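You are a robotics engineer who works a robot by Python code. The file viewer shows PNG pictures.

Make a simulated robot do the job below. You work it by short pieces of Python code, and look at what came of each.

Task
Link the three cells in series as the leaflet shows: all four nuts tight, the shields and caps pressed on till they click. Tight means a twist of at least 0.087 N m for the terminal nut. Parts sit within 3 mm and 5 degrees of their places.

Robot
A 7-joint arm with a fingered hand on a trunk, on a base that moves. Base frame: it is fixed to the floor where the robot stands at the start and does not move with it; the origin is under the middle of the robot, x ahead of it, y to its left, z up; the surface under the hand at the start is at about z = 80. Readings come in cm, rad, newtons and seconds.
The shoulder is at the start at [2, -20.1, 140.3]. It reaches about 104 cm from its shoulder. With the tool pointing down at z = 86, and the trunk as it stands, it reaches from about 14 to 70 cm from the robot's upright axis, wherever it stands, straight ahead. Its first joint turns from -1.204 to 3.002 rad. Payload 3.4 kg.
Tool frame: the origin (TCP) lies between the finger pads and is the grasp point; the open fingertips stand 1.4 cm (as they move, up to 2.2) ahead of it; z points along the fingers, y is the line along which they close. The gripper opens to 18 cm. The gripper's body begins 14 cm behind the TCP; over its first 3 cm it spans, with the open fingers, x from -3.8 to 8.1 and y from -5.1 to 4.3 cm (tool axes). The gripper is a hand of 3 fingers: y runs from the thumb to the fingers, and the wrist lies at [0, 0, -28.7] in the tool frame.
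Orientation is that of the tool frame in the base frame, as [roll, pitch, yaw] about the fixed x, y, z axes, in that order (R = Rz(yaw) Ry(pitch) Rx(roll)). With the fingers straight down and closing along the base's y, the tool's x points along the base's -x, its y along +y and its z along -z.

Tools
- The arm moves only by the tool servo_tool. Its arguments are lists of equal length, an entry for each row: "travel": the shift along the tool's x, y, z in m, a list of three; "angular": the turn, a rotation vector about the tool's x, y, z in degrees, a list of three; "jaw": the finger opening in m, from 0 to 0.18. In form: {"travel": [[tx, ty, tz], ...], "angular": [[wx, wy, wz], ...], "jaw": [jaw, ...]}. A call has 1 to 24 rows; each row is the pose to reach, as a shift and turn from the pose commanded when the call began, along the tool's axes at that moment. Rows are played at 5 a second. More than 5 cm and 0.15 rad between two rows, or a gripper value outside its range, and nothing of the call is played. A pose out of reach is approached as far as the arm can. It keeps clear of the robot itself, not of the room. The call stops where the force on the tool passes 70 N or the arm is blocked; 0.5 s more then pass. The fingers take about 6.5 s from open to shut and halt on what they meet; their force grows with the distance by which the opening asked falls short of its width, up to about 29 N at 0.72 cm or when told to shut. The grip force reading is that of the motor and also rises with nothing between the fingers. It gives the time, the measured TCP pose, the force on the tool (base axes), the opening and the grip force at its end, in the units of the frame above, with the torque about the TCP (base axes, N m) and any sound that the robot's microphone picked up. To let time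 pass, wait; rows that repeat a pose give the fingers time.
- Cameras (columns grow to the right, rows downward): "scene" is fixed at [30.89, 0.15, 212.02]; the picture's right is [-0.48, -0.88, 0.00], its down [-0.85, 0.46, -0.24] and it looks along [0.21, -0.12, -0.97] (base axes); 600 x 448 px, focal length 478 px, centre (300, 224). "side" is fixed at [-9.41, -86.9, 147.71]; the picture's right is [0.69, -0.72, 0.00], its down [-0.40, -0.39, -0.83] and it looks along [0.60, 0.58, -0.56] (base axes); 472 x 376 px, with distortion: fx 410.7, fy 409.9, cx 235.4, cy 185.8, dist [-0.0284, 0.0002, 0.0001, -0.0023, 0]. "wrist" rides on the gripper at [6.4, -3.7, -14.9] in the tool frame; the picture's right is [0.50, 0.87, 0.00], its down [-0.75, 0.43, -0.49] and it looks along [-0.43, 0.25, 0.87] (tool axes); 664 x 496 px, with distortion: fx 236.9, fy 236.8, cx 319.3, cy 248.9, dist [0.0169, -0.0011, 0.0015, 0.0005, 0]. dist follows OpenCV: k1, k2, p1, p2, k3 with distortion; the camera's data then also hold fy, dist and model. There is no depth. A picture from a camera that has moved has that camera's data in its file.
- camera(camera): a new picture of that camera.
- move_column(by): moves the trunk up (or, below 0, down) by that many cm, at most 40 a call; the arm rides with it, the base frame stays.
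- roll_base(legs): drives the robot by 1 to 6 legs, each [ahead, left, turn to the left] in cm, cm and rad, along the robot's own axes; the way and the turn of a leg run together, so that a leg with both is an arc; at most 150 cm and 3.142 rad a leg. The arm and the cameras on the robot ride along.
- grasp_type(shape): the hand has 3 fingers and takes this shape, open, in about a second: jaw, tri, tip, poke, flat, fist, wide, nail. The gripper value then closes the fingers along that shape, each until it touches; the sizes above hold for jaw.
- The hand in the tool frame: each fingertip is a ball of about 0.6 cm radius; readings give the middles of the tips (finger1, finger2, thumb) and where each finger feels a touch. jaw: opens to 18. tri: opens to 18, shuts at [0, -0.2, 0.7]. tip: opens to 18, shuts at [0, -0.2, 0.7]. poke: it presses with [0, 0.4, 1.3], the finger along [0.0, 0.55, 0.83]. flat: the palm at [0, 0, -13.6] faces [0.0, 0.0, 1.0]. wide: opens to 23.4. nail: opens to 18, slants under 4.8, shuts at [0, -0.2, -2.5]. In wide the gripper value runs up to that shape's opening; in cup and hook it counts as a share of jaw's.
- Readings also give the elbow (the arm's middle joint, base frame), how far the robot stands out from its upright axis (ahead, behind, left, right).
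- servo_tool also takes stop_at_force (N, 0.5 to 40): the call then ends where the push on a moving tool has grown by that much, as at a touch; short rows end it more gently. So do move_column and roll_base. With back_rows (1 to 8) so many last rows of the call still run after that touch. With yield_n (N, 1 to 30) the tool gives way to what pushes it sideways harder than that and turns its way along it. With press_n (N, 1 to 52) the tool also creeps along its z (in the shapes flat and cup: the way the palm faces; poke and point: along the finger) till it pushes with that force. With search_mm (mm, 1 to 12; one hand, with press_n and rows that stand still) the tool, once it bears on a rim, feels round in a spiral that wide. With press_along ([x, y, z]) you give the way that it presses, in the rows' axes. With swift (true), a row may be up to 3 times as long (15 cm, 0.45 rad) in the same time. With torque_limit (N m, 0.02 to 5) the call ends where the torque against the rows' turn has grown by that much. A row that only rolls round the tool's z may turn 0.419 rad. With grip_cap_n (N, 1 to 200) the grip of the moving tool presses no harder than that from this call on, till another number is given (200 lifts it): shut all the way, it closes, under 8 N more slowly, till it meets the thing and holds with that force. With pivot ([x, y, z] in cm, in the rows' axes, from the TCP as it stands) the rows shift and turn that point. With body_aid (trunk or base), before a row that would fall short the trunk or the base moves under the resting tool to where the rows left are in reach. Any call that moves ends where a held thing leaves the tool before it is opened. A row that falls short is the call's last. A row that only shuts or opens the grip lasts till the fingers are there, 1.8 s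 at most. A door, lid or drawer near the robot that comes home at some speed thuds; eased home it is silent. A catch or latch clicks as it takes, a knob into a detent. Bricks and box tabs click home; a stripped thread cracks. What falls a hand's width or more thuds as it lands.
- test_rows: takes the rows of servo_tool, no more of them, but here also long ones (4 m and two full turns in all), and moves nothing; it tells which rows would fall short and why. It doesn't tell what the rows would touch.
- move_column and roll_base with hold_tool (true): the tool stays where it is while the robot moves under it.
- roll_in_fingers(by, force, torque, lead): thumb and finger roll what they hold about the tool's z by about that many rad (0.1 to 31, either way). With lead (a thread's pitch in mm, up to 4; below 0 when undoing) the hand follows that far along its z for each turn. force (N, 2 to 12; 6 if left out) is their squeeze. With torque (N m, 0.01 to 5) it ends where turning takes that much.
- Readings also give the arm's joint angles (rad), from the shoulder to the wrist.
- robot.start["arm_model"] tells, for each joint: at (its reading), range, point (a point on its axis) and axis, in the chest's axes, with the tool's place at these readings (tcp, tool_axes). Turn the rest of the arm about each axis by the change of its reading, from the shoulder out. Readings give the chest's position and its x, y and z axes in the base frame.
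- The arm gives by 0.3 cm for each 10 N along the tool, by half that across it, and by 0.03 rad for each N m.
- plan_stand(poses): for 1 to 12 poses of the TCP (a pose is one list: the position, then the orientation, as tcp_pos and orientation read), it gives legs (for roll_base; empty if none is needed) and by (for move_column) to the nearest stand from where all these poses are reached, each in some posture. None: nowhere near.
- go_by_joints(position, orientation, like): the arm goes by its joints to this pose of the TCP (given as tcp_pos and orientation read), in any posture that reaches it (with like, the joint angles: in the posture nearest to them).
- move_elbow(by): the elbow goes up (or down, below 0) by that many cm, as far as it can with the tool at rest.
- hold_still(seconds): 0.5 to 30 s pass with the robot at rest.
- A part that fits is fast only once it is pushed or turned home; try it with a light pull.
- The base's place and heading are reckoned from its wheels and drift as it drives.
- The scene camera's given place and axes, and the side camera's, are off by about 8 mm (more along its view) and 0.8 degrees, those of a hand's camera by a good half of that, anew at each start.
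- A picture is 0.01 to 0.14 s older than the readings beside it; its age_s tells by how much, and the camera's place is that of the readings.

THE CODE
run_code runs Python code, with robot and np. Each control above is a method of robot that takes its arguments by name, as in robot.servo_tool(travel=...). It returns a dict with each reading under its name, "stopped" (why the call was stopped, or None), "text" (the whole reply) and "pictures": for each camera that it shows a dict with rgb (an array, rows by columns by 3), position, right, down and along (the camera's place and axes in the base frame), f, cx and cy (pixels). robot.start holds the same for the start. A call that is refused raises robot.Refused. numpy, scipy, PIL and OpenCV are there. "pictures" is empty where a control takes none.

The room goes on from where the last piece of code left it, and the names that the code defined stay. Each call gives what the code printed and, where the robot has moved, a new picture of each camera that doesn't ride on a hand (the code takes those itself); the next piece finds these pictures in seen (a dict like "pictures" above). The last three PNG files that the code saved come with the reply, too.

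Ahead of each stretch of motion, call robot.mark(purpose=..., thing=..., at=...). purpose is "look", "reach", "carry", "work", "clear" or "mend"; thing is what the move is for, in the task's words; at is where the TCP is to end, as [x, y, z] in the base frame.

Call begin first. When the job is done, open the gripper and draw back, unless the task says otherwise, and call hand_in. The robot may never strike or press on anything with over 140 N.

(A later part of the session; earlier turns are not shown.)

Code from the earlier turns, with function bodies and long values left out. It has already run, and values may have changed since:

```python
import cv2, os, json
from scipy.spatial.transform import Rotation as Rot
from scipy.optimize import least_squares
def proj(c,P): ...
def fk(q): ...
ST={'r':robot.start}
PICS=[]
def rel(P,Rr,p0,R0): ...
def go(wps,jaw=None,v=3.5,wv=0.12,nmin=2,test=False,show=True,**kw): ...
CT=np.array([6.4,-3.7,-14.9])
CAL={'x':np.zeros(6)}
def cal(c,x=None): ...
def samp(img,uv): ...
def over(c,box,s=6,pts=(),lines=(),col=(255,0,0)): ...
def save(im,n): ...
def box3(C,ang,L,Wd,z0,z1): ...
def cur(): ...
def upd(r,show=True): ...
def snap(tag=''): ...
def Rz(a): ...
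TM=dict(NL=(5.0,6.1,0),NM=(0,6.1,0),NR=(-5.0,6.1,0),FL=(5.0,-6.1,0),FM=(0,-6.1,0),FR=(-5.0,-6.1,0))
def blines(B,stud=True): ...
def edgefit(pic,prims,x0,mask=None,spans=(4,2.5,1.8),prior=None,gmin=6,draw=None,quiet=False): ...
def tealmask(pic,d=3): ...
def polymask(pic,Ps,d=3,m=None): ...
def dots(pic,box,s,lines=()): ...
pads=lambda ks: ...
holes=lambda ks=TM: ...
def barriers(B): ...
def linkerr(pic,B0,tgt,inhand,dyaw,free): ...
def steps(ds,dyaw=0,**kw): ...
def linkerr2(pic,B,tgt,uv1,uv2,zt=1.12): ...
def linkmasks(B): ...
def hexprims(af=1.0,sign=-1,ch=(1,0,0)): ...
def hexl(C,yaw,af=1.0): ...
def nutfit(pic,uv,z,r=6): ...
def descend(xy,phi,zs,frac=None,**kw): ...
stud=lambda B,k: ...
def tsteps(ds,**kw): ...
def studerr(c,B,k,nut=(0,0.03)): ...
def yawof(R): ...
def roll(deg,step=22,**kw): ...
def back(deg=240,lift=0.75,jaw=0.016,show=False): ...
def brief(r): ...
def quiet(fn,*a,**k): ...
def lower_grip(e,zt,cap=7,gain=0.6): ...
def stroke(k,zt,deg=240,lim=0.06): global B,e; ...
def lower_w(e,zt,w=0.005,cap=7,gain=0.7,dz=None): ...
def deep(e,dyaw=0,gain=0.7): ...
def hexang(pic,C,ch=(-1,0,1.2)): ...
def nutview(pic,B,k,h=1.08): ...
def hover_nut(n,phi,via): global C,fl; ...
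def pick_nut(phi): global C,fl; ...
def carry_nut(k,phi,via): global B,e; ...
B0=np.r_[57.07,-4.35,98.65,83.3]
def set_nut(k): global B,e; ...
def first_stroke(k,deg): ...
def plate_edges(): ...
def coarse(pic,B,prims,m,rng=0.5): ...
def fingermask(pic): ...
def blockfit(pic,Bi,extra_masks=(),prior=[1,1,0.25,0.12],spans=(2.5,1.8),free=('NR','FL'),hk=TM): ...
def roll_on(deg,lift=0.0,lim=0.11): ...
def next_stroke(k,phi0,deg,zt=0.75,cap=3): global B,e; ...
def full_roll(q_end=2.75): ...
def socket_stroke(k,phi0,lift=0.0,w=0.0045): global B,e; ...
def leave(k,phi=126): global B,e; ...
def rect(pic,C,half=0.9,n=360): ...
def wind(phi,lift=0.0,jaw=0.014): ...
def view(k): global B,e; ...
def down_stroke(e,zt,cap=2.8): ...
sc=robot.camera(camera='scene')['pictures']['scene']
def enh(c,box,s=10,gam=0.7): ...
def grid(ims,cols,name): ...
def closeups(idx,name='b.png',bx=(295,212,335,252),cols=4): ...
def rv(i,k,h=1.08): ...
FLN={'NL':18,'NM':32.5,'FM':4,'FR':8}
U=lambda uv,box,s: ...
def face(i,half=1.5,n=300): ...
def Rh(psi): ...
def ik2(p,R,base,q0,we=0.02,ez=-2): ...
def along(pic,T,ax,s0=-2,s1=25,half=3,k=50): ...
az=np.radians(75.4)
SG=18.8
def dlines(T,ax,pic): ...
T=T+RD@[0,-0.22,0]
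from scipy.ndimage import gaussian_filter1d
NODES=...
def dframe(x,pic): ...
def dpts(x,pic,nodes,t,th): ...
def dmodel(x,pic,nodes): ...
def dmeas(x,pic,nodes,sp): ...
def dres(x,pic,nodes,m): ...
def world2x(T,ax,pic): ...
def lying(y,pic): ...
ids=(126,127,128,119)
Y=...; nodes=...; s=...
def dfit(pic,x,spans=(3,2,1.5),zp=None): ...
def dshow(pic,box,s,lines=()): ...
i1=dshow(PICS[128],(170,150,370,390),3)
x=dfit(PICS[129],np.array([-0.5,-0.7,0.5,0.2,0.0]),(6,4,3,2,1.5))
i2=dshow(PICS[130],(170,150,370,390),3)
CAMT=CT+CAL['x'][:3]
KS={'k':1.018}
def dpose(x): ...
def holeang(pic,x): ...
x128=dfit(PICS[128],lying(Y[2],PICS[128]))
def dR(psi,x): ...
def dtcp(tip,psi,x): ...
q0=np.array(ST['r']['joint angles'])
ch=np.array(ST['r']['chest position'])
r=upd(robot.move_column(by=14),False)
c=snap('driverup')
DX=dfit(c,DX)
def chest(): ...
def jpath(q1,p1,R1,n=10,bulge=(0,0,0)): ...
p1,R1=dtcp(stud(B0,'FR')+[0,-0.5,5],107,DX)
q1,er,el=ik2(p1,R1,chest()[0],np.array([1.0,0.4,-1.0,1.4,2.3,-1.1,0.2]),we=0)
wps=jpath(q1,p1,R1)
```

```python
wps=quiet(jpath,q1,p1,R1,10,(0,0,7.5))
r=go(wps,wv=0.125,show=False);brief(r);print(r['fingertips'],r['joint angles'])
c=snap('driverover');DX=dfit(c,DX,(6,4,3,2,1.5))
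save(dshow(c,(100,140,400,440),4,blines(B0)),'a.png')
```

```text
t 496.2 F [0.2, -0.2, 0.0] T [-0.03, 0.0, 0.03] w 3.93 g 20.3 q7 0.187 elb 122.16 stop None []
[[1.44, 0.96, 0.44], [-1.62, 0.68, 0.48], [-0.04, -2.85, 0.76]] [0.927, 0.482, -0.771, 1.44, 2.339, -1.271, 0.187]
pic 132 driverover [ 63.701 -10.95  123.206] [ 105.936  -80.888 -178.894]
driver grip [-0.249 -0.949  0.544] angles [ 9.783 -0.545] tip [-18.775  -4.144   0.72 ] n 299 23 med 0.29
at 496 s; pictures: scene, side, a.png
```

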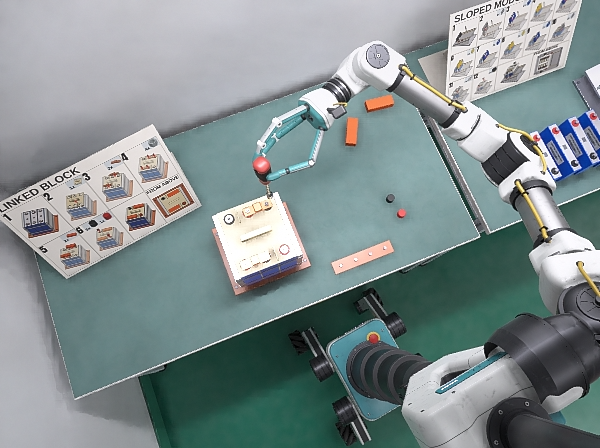

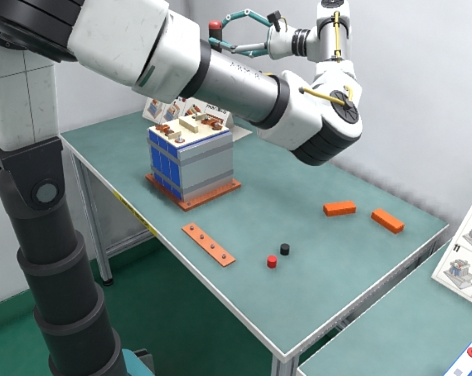

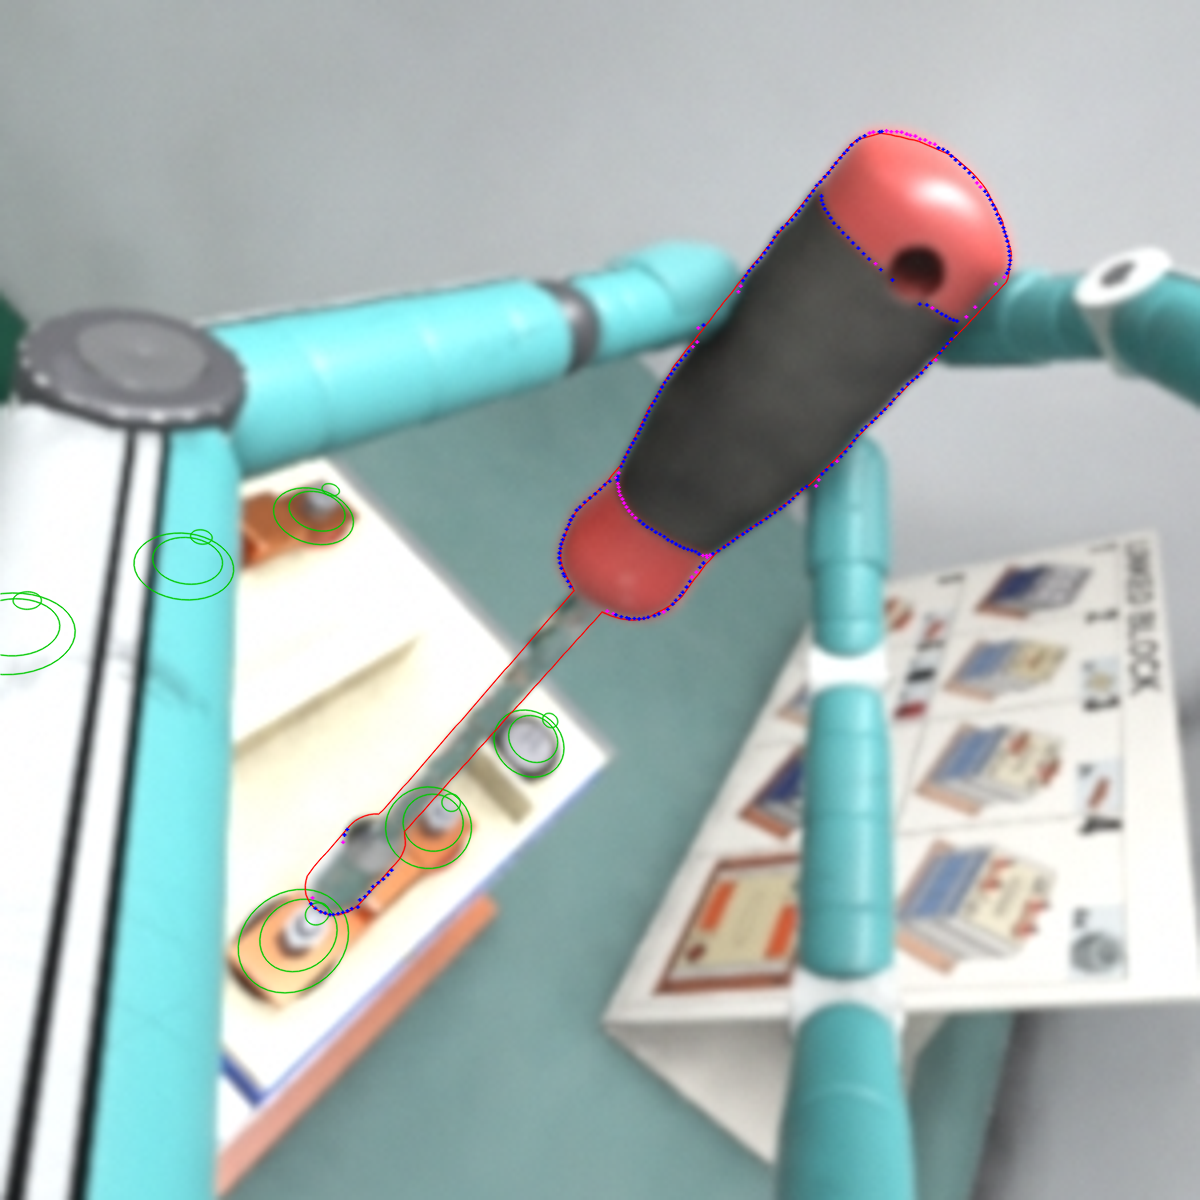

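```python
def blockfit2(pic,Bi,prior=[1,1,0.25,0.12]):
    fm=fingermask(pic).copy();fm=np.maximum(fm,cv2.dilate(dmodel.mask.astype(np.uint8),np.ones((7,7),np.uint8)).astype(fm.dtype))
    pr=holes(TM)+pads(('NR','FL'))+plate_edges()
    nm=[box3(stud(Bi,k),Bi[3],1.2,1.2,Bi[2],Bi[2]+1.3) for k in FLN]
    m=polymask(pic,barriers(Bi)+linkmasks(Bi)+nm,1,fm)
    return edgefit(pic,pr,Bi,m,prior=prior,spans=(3.5,2.5,1.8))
def nutlines(B,ks=None):
    Ls=[];th=np.linspace(0,2*np.pi,30)
    for k in ks or FLN:
        s_=stud(B,k);Ls+=[hexl(s_+[0,0,1.1],FLN[k],1.0),s_+[0,0,1.32]+0.18*np.c_[np.cos(th),np.sin(th),0*th]]
    return Ls
def dlook(k,tag='drv',fitB=True):
    global DX,BD,ED
    c=snap(tag);DX=dfit(c,DX,(4,2.5,1.5))
    if fitB: BD=blockfit2(c,BD)
    tp,a=dpose(DX);tip=c['p']+c['R']@tp;aw=c['R']@a;ED=stud(BD,k)+[0,0,1.1]-tip
    zt=c['R'][:,2];print('tip',tip,'nut top - tip',ED,'tilt',np.degrees(aw[:2]),'psi',np.degrees(np.arctan2(zt[1],zt[0])).round(1),'hole',holeang(c,DX))
    u,v=np.round(proj(cal(c),tip)[0]).astype(int);bx=(u-35,v-38,u+40,v+37)
    grid([dshow(c,bx,9,nutlines(BD)+blines(BD)[:6]),over(c,bx,9)],2,'a.png');return c
BD=B0.copy();c=dlook('FR');save(dots(c,(130,230,290,440),6,blines(BD)[:6]+nutlines(BD)),'b.png')
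```

```text
pic 133 drv [ 63.701 -10.95  123.206] [ 105.936  -80.888 -178.894]
driver grip [-0.243 -0.951  0.532] angles [ 9.766 -0.568] tip [-18.769  -4.14    0.716] n 294 22 med 0.26
edgefit [57.058 -4.741 98.585 83.278] n 86 med 0.21
tip [ 62.538 -11.162 103.55 ] nut top - tip [-0.007  0.741 -3.866] tilt [0.395 2.138] psi 106.9 hole 1.5000000000000002
at 496 s; pictures: a.png, b.png
```

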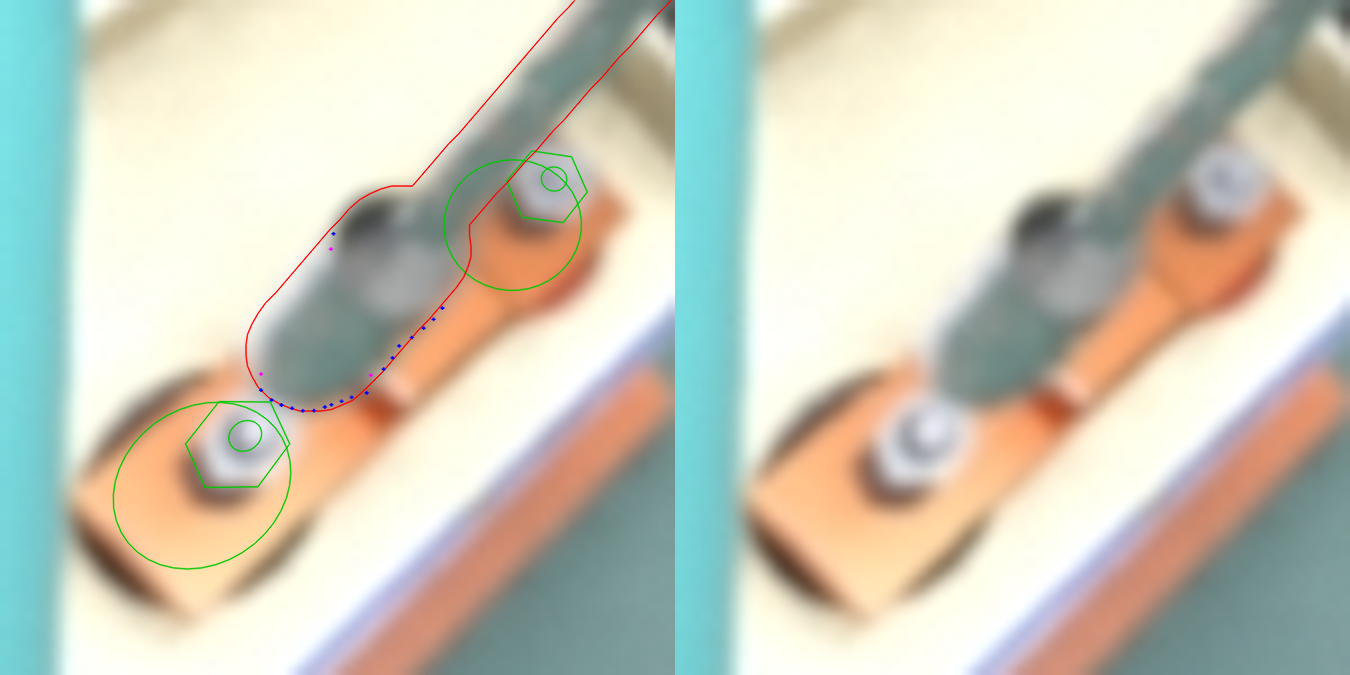

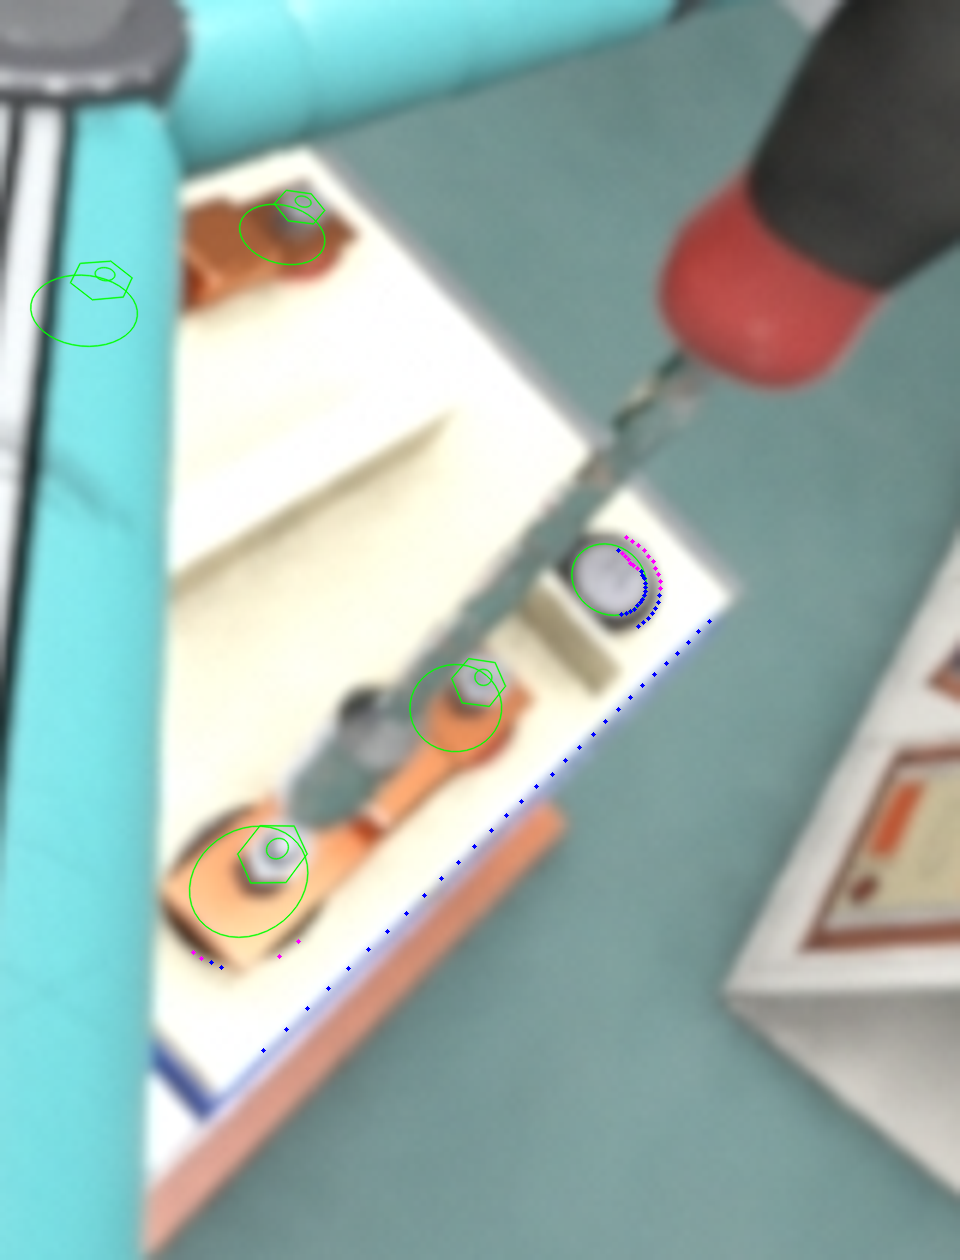

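```python
tgt=stud(BD,'FR')+[0,0.1,1.1+0.9]
r=go([dtcp(tgt,107,DX)],v=1.2,show=False);brief(r)
c=dlook('FR')
```

```text
t 497.5 F [-0.2, 0.0, 0.8] T [0.03, -0.02, -0.01] w 3.91 g 19.7 q7 0.087 elb 120.76 stop None []
pic 134 drv [ 63.707 -10.785 120.231] [  92.404  -80.14  -165.583]
driver grip [-0.245 -0.947  0.541] angles [ 9.724 -0.201] tip [-18.775  -4.122   0.606] n 302 26 med 0.27
edgefit [57.207 -4.563 98.569 83.323] n 114 med 0.29
tip [ 62.743 -10.307 100.572] nut top - tip [-0.059  0.069 -0.903] tilt [-0.183  0.168] psi 106.8 hole 1.0
at 497 s; pictures: scene, side, a.png
```

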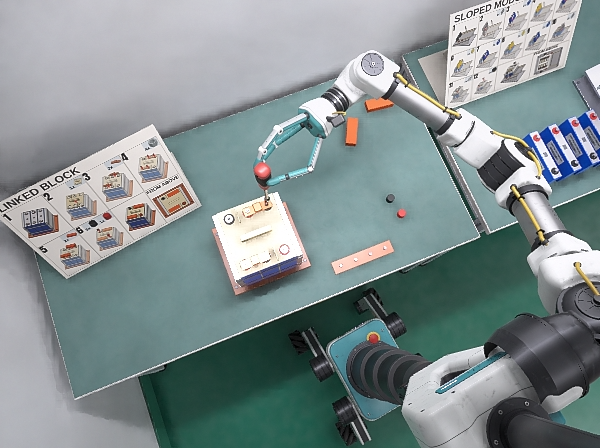

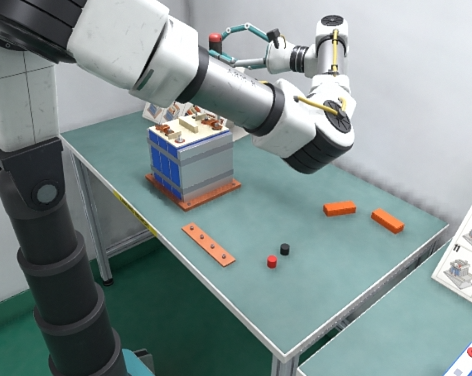

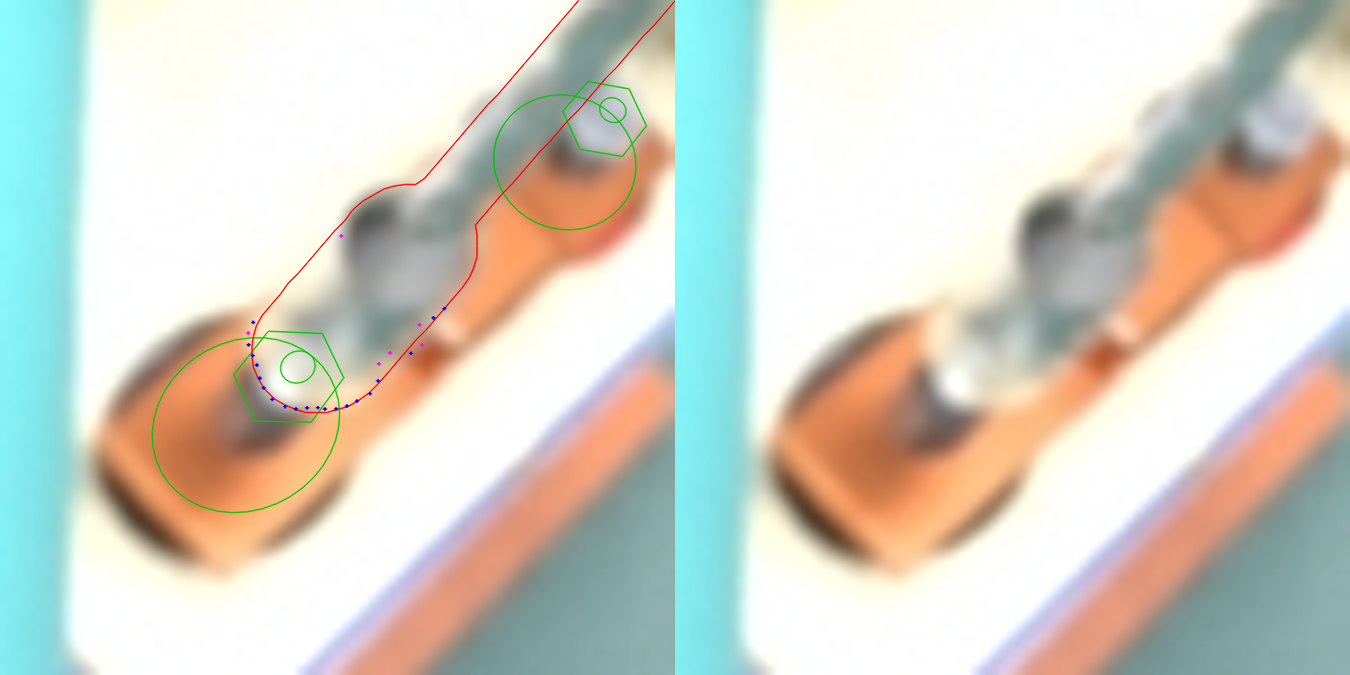

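```python
p,R=cur();robot.mark(purpose='work',thing='terminal nut',at=(p-[0,0,1.6]).tolist())
r=quiet(steps,[(0.7*ED[0],0.7*ED[1],-z) for z in np.arange(0.2,1.95,0.13)],stop_at_force=2.5);brief(r);print(r['fingertips'])
c=dlook('FR')
```

```text
t 500.4 F [0.2, -0.2, 1.1] T [0.02, 0.0, 0.01] w 3.91 g 20.4 q7 0.068 elb 119.95 stop stopped in row 12: the force on the tool changed by as much as was asked; the commanded pose now lies on the row's line, as far along as the tool got []
[[1.67, 0.91, 0.64], [-1.59, 0.79, 0.42], [-0.04, -2.79, 0.6]]
pic 135 drv [ 63.467 -10.96  118.967] [  92.785  -80.091 -165.969]
driver grip [-0.198 -0.897  0.551] angles [8.985 0.424] tip [-18.767  -3.833   0.414] n 311 28 med 0.27
edgefit [57.183 -4.791 98.51  83.295] n 90 med 0.22
tip [ 62.857 -10.603  99.367] nut top - tip [-0.2    0.134  0.243] tilt [-1.132  0.596] psi 106.8 hole 1.0
at 500 s; pictures: scene, side, a.png
```

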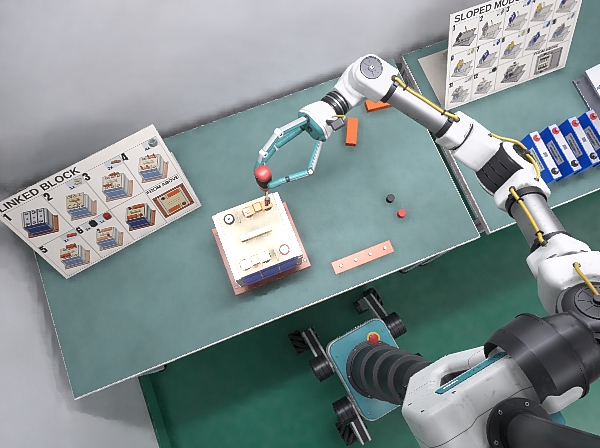

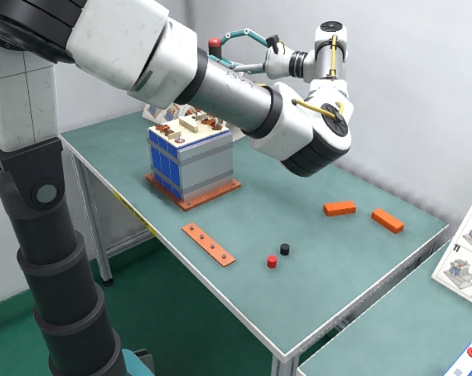

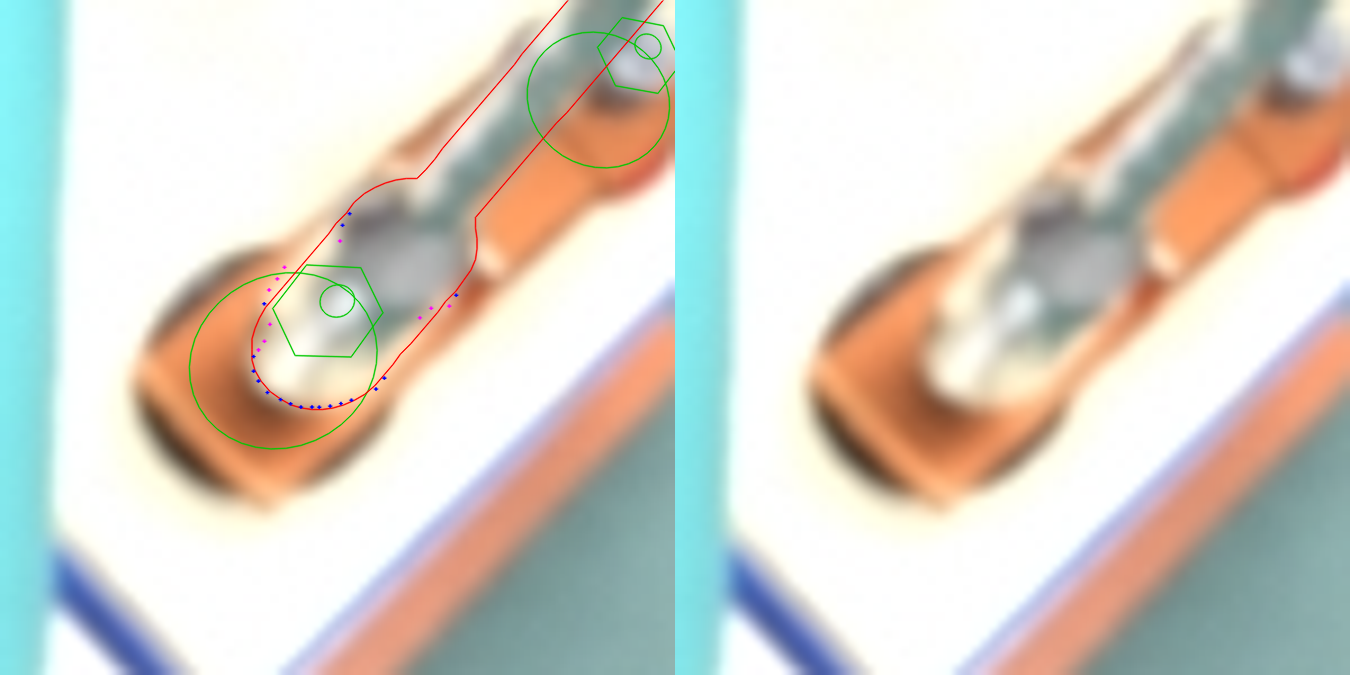

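```python
def dturn(deg,step=2.0,shift=(0,0,0),tail=2,**kw):
    p0,R0=cur();tp,a=dpose(DX);g=p0+R0@(tp+SG*a);n=max(1,int(np.ceil(abs(deg)/step)));P=[];Rr=[]
    for i in list(range(1,n+1))+[n]*tail:
        Q=Rz(-deg*i/n);P.append(g+Q@(p0-g)+np.array(shift)*min(1,i/min(n,3)));Rr.append(Q@R0)
    t,an=rel(np.array(P),np.array(Rr),p0,R0)
    if 'press_n' in kw: kw['press_along']=(R0.T@[0,0,-1]).tolist()
    r=upd(robot.servo_tool(travel=t,angular=an,jaw=[0]*len(t),**kw),False);brief(r);print(r['fingertips'],r['joint angles'],[l for l in r['text'].split('\n') if 'mean' in l]);return r
r=dturn(20,2,(0.13,-0.03,0),press_n=3,torque_limit=0.1)
c=dlook('FR')
```

```text
t 503.2 F [-1.0, -0.5, 3.1] T [0.01, 0.06, 0.02] w 3.92 g 19.8 q7 0.218 elb 118.1 stop None []
[[1.67, 0.91, 0.64], [-1.59, 0.79, 0.42], [-0.04, -2.79, 0.6]] [0.696, 0.649, -0.782, 1.794, 2.222, -0.771, 0.218] ['mean force: [-0.14, 0.21, 1.45]']
pic 136 drv [ 63.199 -11.159 119.11 ] [ 90.689 -80.357 176.532]
driver grip [-0.183 -0.886  0.561] angles [9.272 0.666] tip [-18.736  -3.915   0.346] n 290 33 med 0.24
edgefit [56.979 -4.635 98.708 83.357] n 191 med 0.2
tip [ 62.572 -10.554  99.533] nut top - tip [-0.113  0.248  0.275] tilt [-0.332  0.79 ] psi 87.2 hole 1.5000000000000002
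at 503 s; pictures: scene, side, a.png
```

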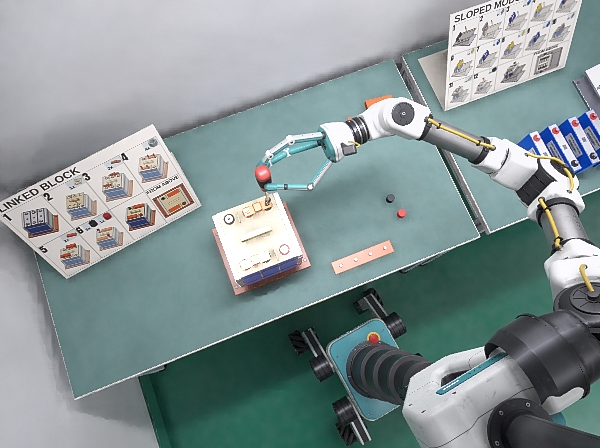

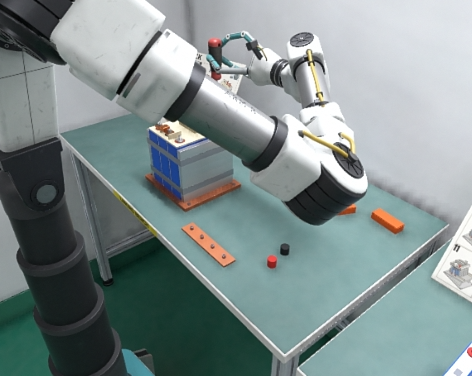

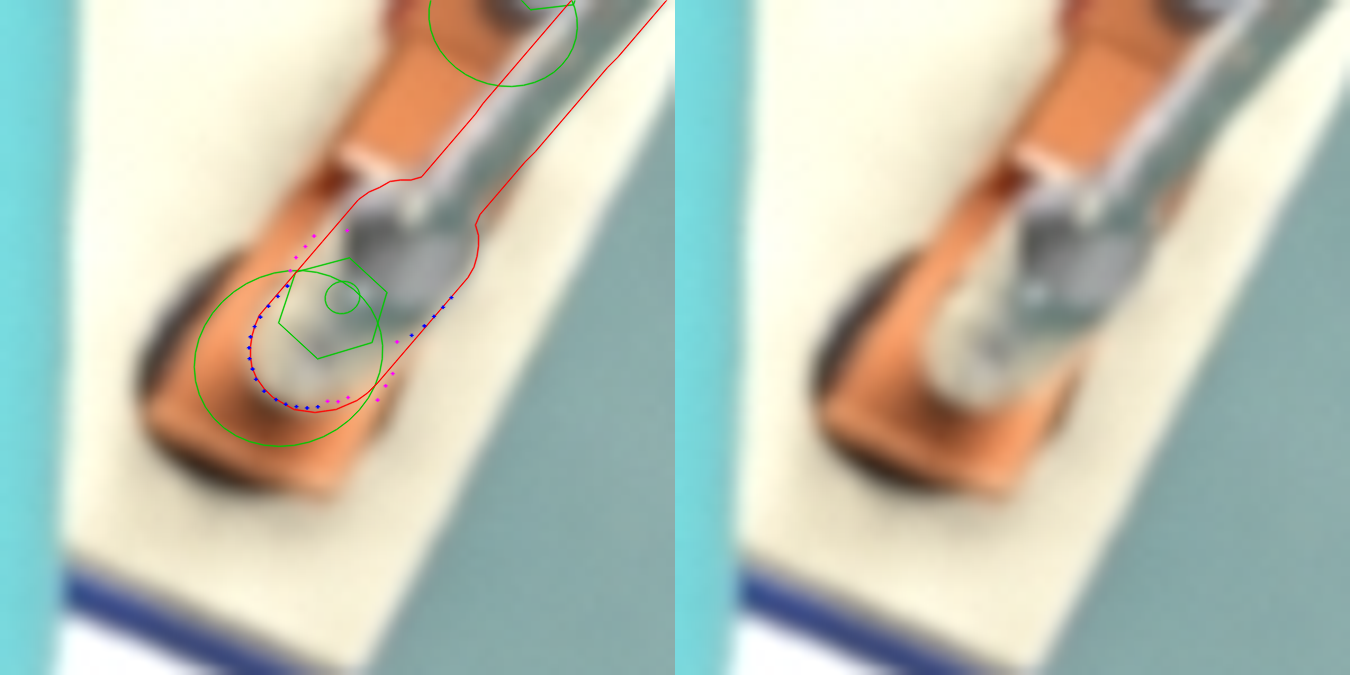

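```python
KS['k']=1.003
robot.mark(purpose='mend',thing='terminal nut',at=(cur()[0]+[0,0.5,-0.8]).tolist())
p,R=cur();p1,R1=dtcp(stud(BD,'FR')+[0,0,1.1+0.65],92,DX)
r=go([(p+[0,0,0.5],R),(p1,R1)],v=0.5,wv=0.04,show=False);brief(r)
c=dlook('FR')
```

```text
t 504.6 F [-0.7, -0.3, -1.3] T [-0.02, -0.02, -0.02] w 3.91 g 19.8 q7 0.185 elb 117.85 stop None []
pic 137 drv [ 63.422 -10.931 119.418] [  87.603  -80.643 -175.961]
driver grip [-0.219 -0.901  0.553] angles [9.04 0.59] tip [-18.785  -3.855   0.362] n 311 33 med 0.25
edgefit [57.147 -4.69  98.595 83.447] n 174 med 0.19
tip [ 62.666 -10.416 100.184] nut top - tip [-0.029  0.062 -0.489] tilt [-0.315  0.184] psi 91.7 hole 2.5
at 505 s; pictures: scene, side, a.png
```

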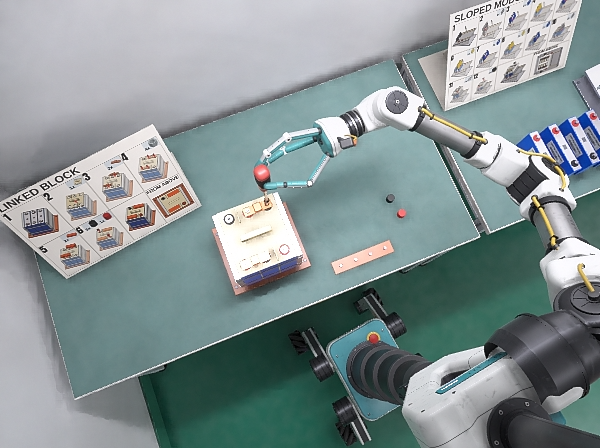

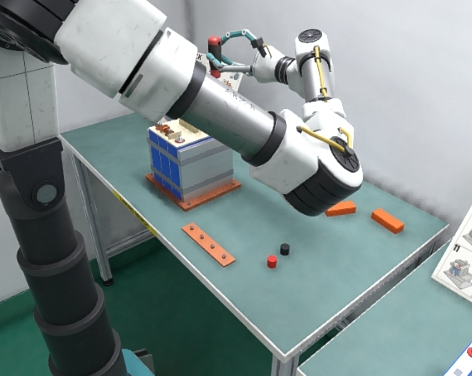

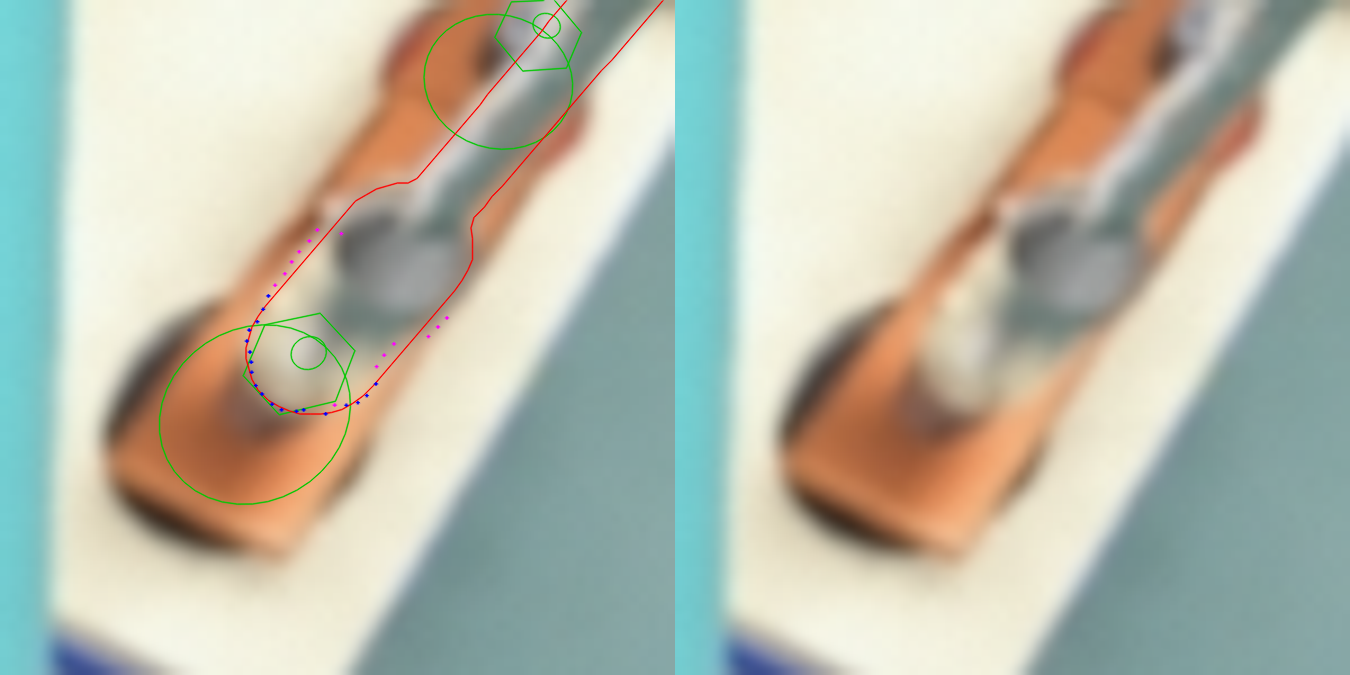

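```python
def avgcam(name,n=4):
    ps=[robot.camera(camera=name)['pictures'][name] for _ in range(n)];d=dict(ps[0]);d['rgb']=np.mean([p_['rgb'] for p_ in ps],0).round().astype(np.uint8);return d
s2=avgcam('scene')
bx=(240,175,290,225)
ia=enh(s2,bx,14,1.3);ib=enh(sc,bx,14,1.3)
grid([ia,enh(s2,(220,150,320,250),7,1.3)],2,'a.png')
print(proj(s2,[stud(BD,'FR')+[0,0,h] for h in (0,1.1,4,12,22)]),proj(s2,[stud(BD,k)+[0,0,1.1] for k in TM]))
```

```text
[[276.149 206.037]
 [275.932 204.784]
 [275.338 201.37 ]
 [273.539 191.015]
 [270.883 175.732]] [[255.241 265.7  ]
 [274.891 257.937]
 [294.385 250.235]
 [237.569 219.529]
 [256.825 212.128]
 [275.932 204.784]]
at 505 s; pictures: a.png
```

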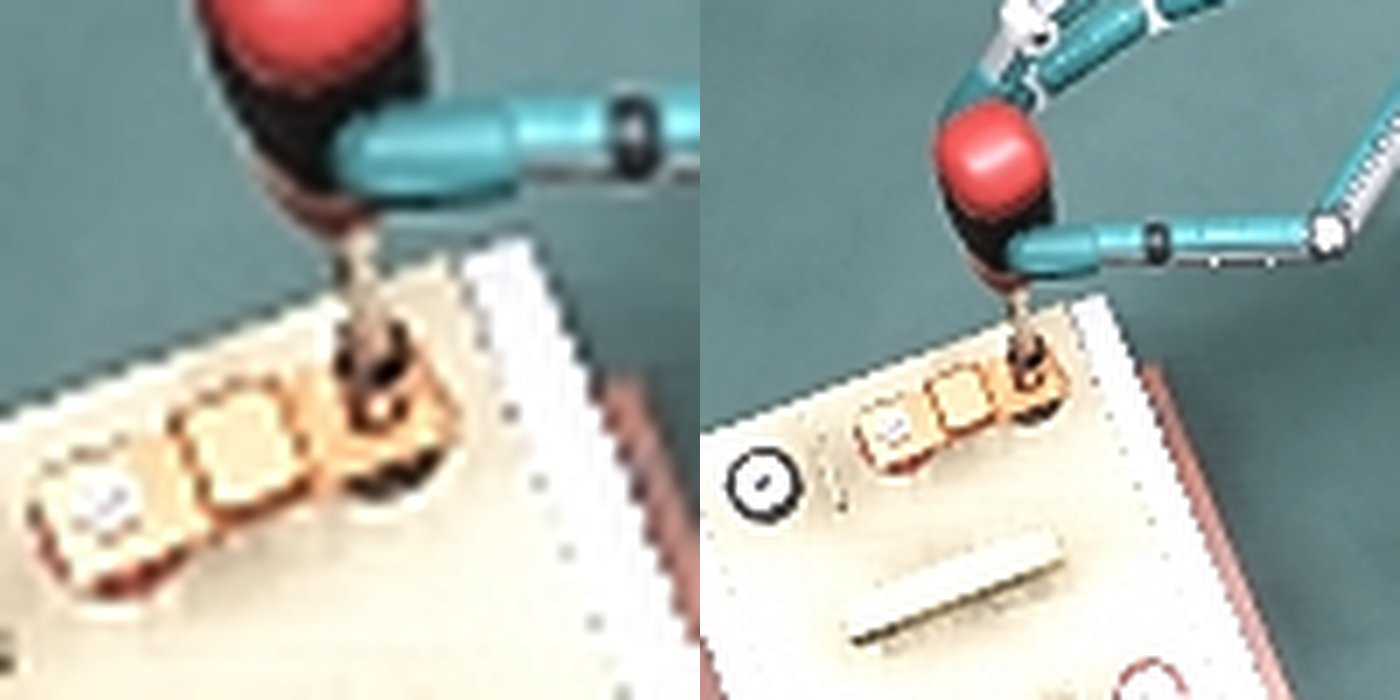

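```python
p,R=cur();robot.mark(purpose='work',thing='terminal nut',at=(p-[0,0,1.2]).tolist())
r=quiet(steps,[(0.0,0.09,-z) for z in np.arange(0.1,1.7,0.12)],stop_at_force=2.5);brief(r);print(r['fingertips'])
c=dlook('FR');save(enh(avgcam('scene',2),bx,14,1.3),'b.png')
```

```text
t 507.8 F [0.0, -0.7, 1.0] T [0.01, 0.01, 0.02] w 3.91 g 20.5 q7 0.157 elb 117.38 stop None []
[[1.67, 0.91, 0.64], [-1.59, 0.79, 0.42], [-0.04, -2.79, 0.6]]
pic 138 drv [ 63.476 -10.774 118.091] [  87.27   -80.652 -175.613]
driver grip [-0.213 -0.891  0.574] angles [9.104 0.904] tip [-18.774  -3.865   0.281] n 308 32 med 0.24
edgefit [57.168 -4.789 98.698 83.389] n 171 med 0.2
tip [ 62.705 -10.322  98.867] nut top - tip [-0.053 -0.136  0.931] tilt [-0.247  0.442] psi 91.7 hole 1.5000000000000002
at 508 s; pictures: scene, side, a.png, b.png
```

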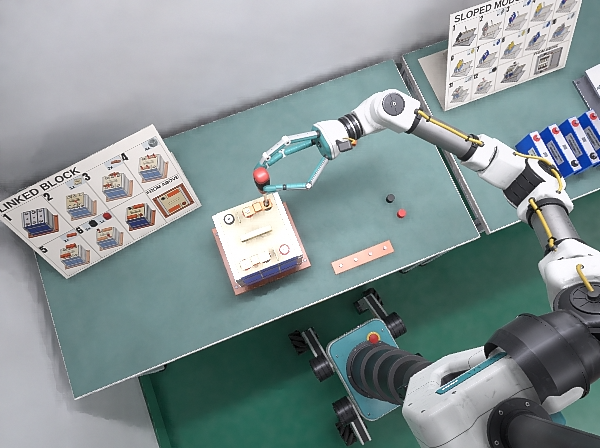

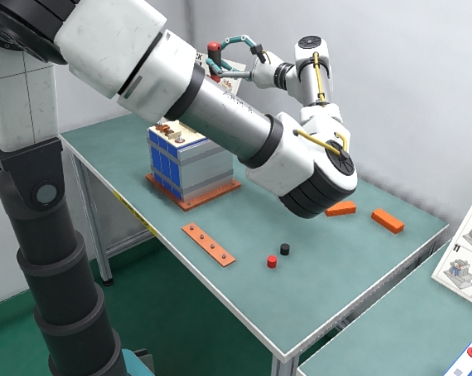

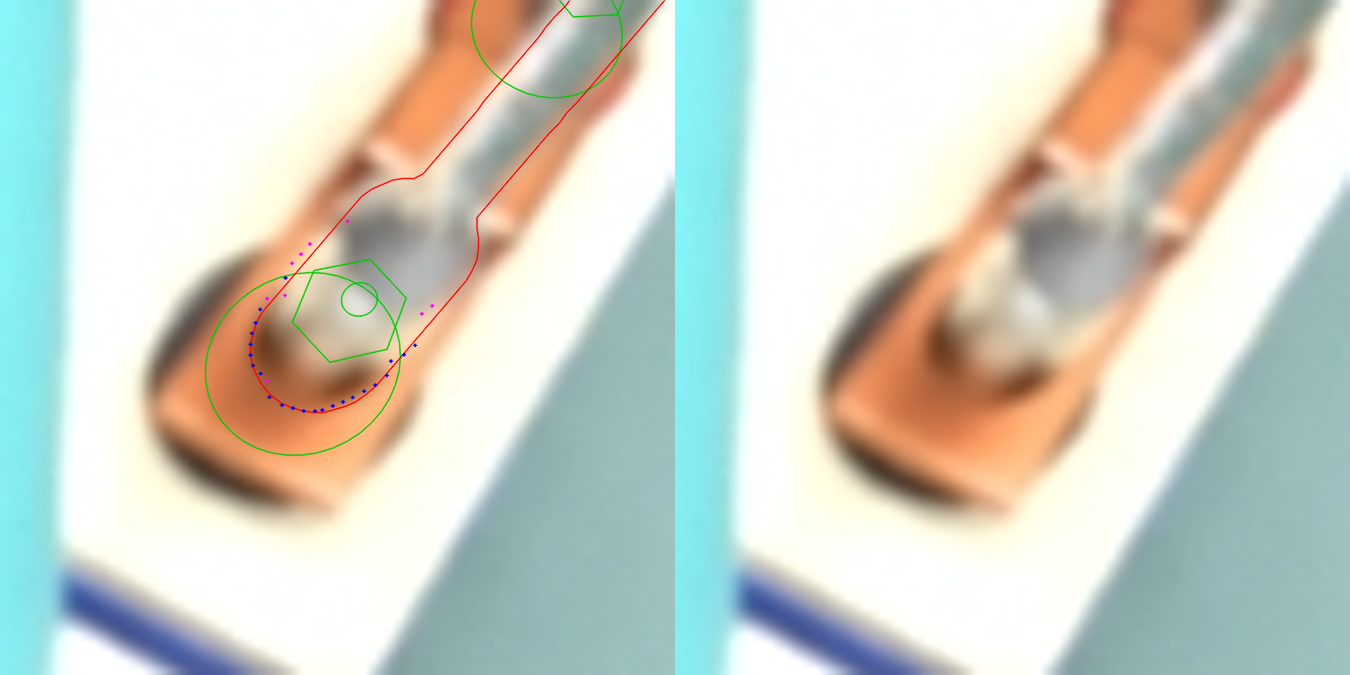

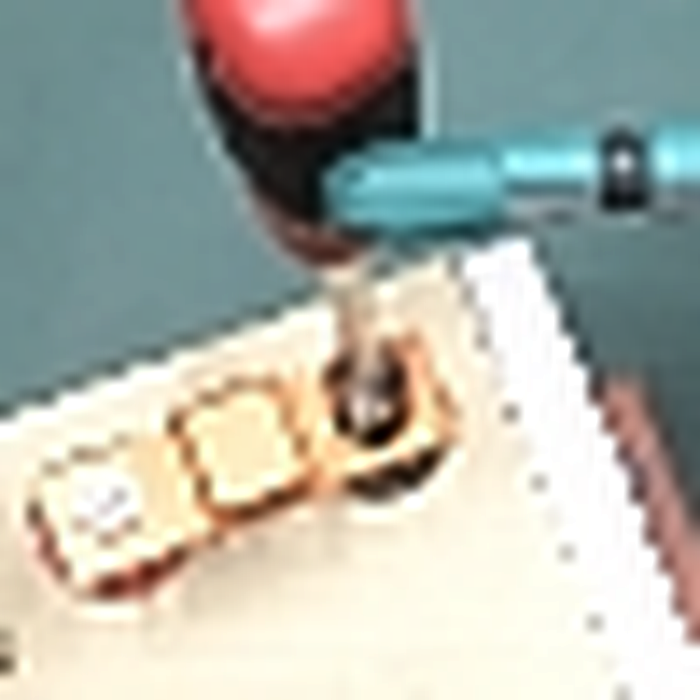

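```python
r=dturn(33,1.5,(0.05,-0.1,0),press_n=2,torque_limit=0.1)
c=dlook('FR')
```

```text
t 516.4 F [0.4, 0.7, 0.0] T [0.04, 0.03, 0.08] w 3.92 g 20.5 q7 0.29 elb 131.21 stop None []
[[1.67, 0.91, 0.64], [-1.59, 0.79, 0.42], [-0.04, -2.79, 0.6]] [1.213, 0.857, -1.684, 2.192, 2.292, 0.401, 0.29] ['mean force: [-0.04, 0.5, 0.33]']
pic 139 drv [ 63.11  -11.237 118.091] [ 86.672 -80.596 152.201]
driver grip [-0.194 -0.905  0.529] angles [9.5   0.533] tip [-18.735  -4.008   0.357] n 289 30 med 0.23
edgefit [57.096 -4.599 98.648 83.404] n 85 med 0.22
tip [ 62.652 -10.279  98.883] nut top - tip [-0.07   0.013  0.866] tilt [ 0.086 -0.073] psi 58.9 hole 3.5
at 516 s; pictures: scene, side, a.png
```

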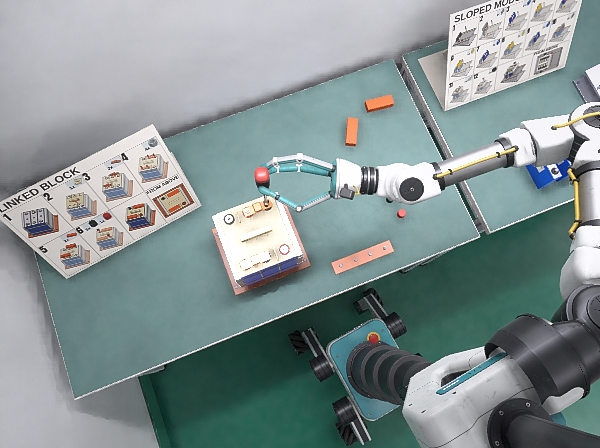

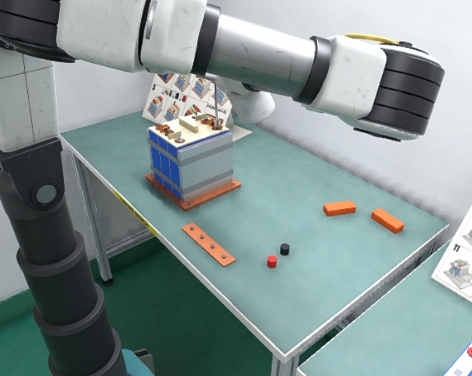

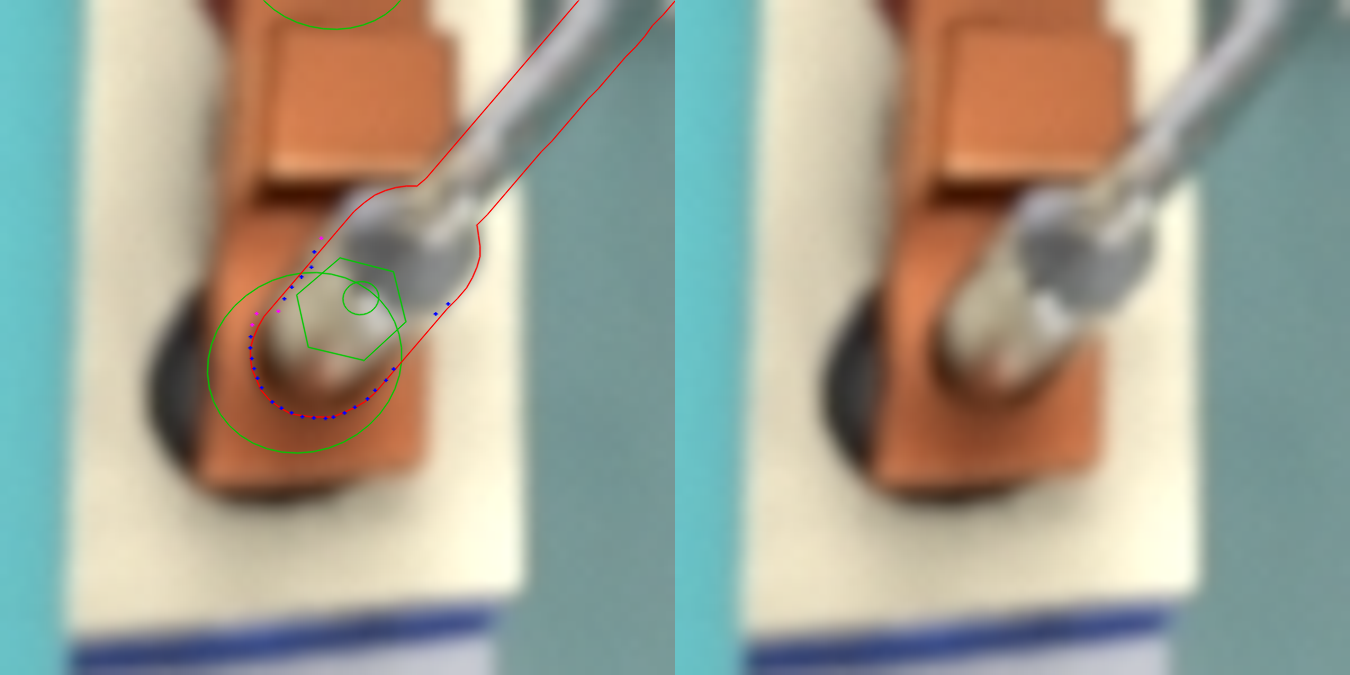

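```python
r=robot.camera(camera='wrist');print(r.keys(),r['text'])
r=upd(robot.hold_still(seconds=0.5))
```

```text
dict_keys(['stopped', 'text', 'taken', 'pictures']) taken
time: 516.9; tcp_pos: [63.09, -11.27, 118.09]; ft_force: [-0.2, -0.5, -0.9]; mean force: [-0.04, 0.31, -0.86]; torque: [0.02, 0.07, 0.08]; gripper_width: 3.91; grasp_force: 19.8; shape: tip; fingertips: [[1.5, 0.89, 0.62], [-1.59, 0.79, 0.42], [-0.04, -2.79, 0.6]]; touch: [[1.57, 0.81, 0.45], [-1.62, 0.46, 0.51], [-0.04, -2.62, 0.61]]; joint angles: [1.215, 0.855, -1.686, 2.192, 2.293, 0.401, 0.288]; elbow: [36.21, -67.66, 131.21] 
--
at 517 s; pictures: scene, side
```

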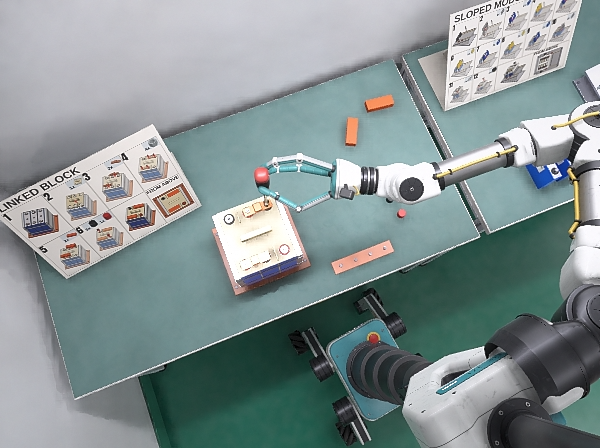

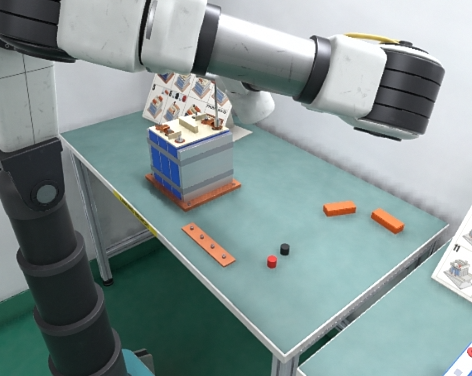

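```python
r=dturn(10,1.25,(0,0,-0.1),tail=1,torque_limit=0.08)
c=dlook('FR')
```

```text
t 520.0 F [0.3, 0.1, 4.0] T [0.06, 0.08, 0.13] w 3.94 g 19.8 q7 0.096 elb 131.14 stop None []
[[1.59, 0.91, 0.65], [-1.62, 0.82, 0.62], [-0.04, -2.79, 0.6]] [1.239, 0.805, -1.738, 2.262, 2.491, 0.681, 0.096] []
pic 140 drv [ 62.93  -11.281 118.075] [ 86.675 -80.764 142.424]
driver grip [-0.188 -0.897  0.533] angles [9.314 0.476] tip [-18.74   -3.939   0.379] n 303 27 med 0.3
edgefit [57.106 -4.645 98.678 83.457] n 52 med 0.11
tip [ 62.662 -10.253  98.876] nut top - tip [-0.065 -0.054  0.903] tilt [ 0.028 -0.109] psi 49.1 hole 4.0
at 520 s; pictures: scene, side, a.png
```

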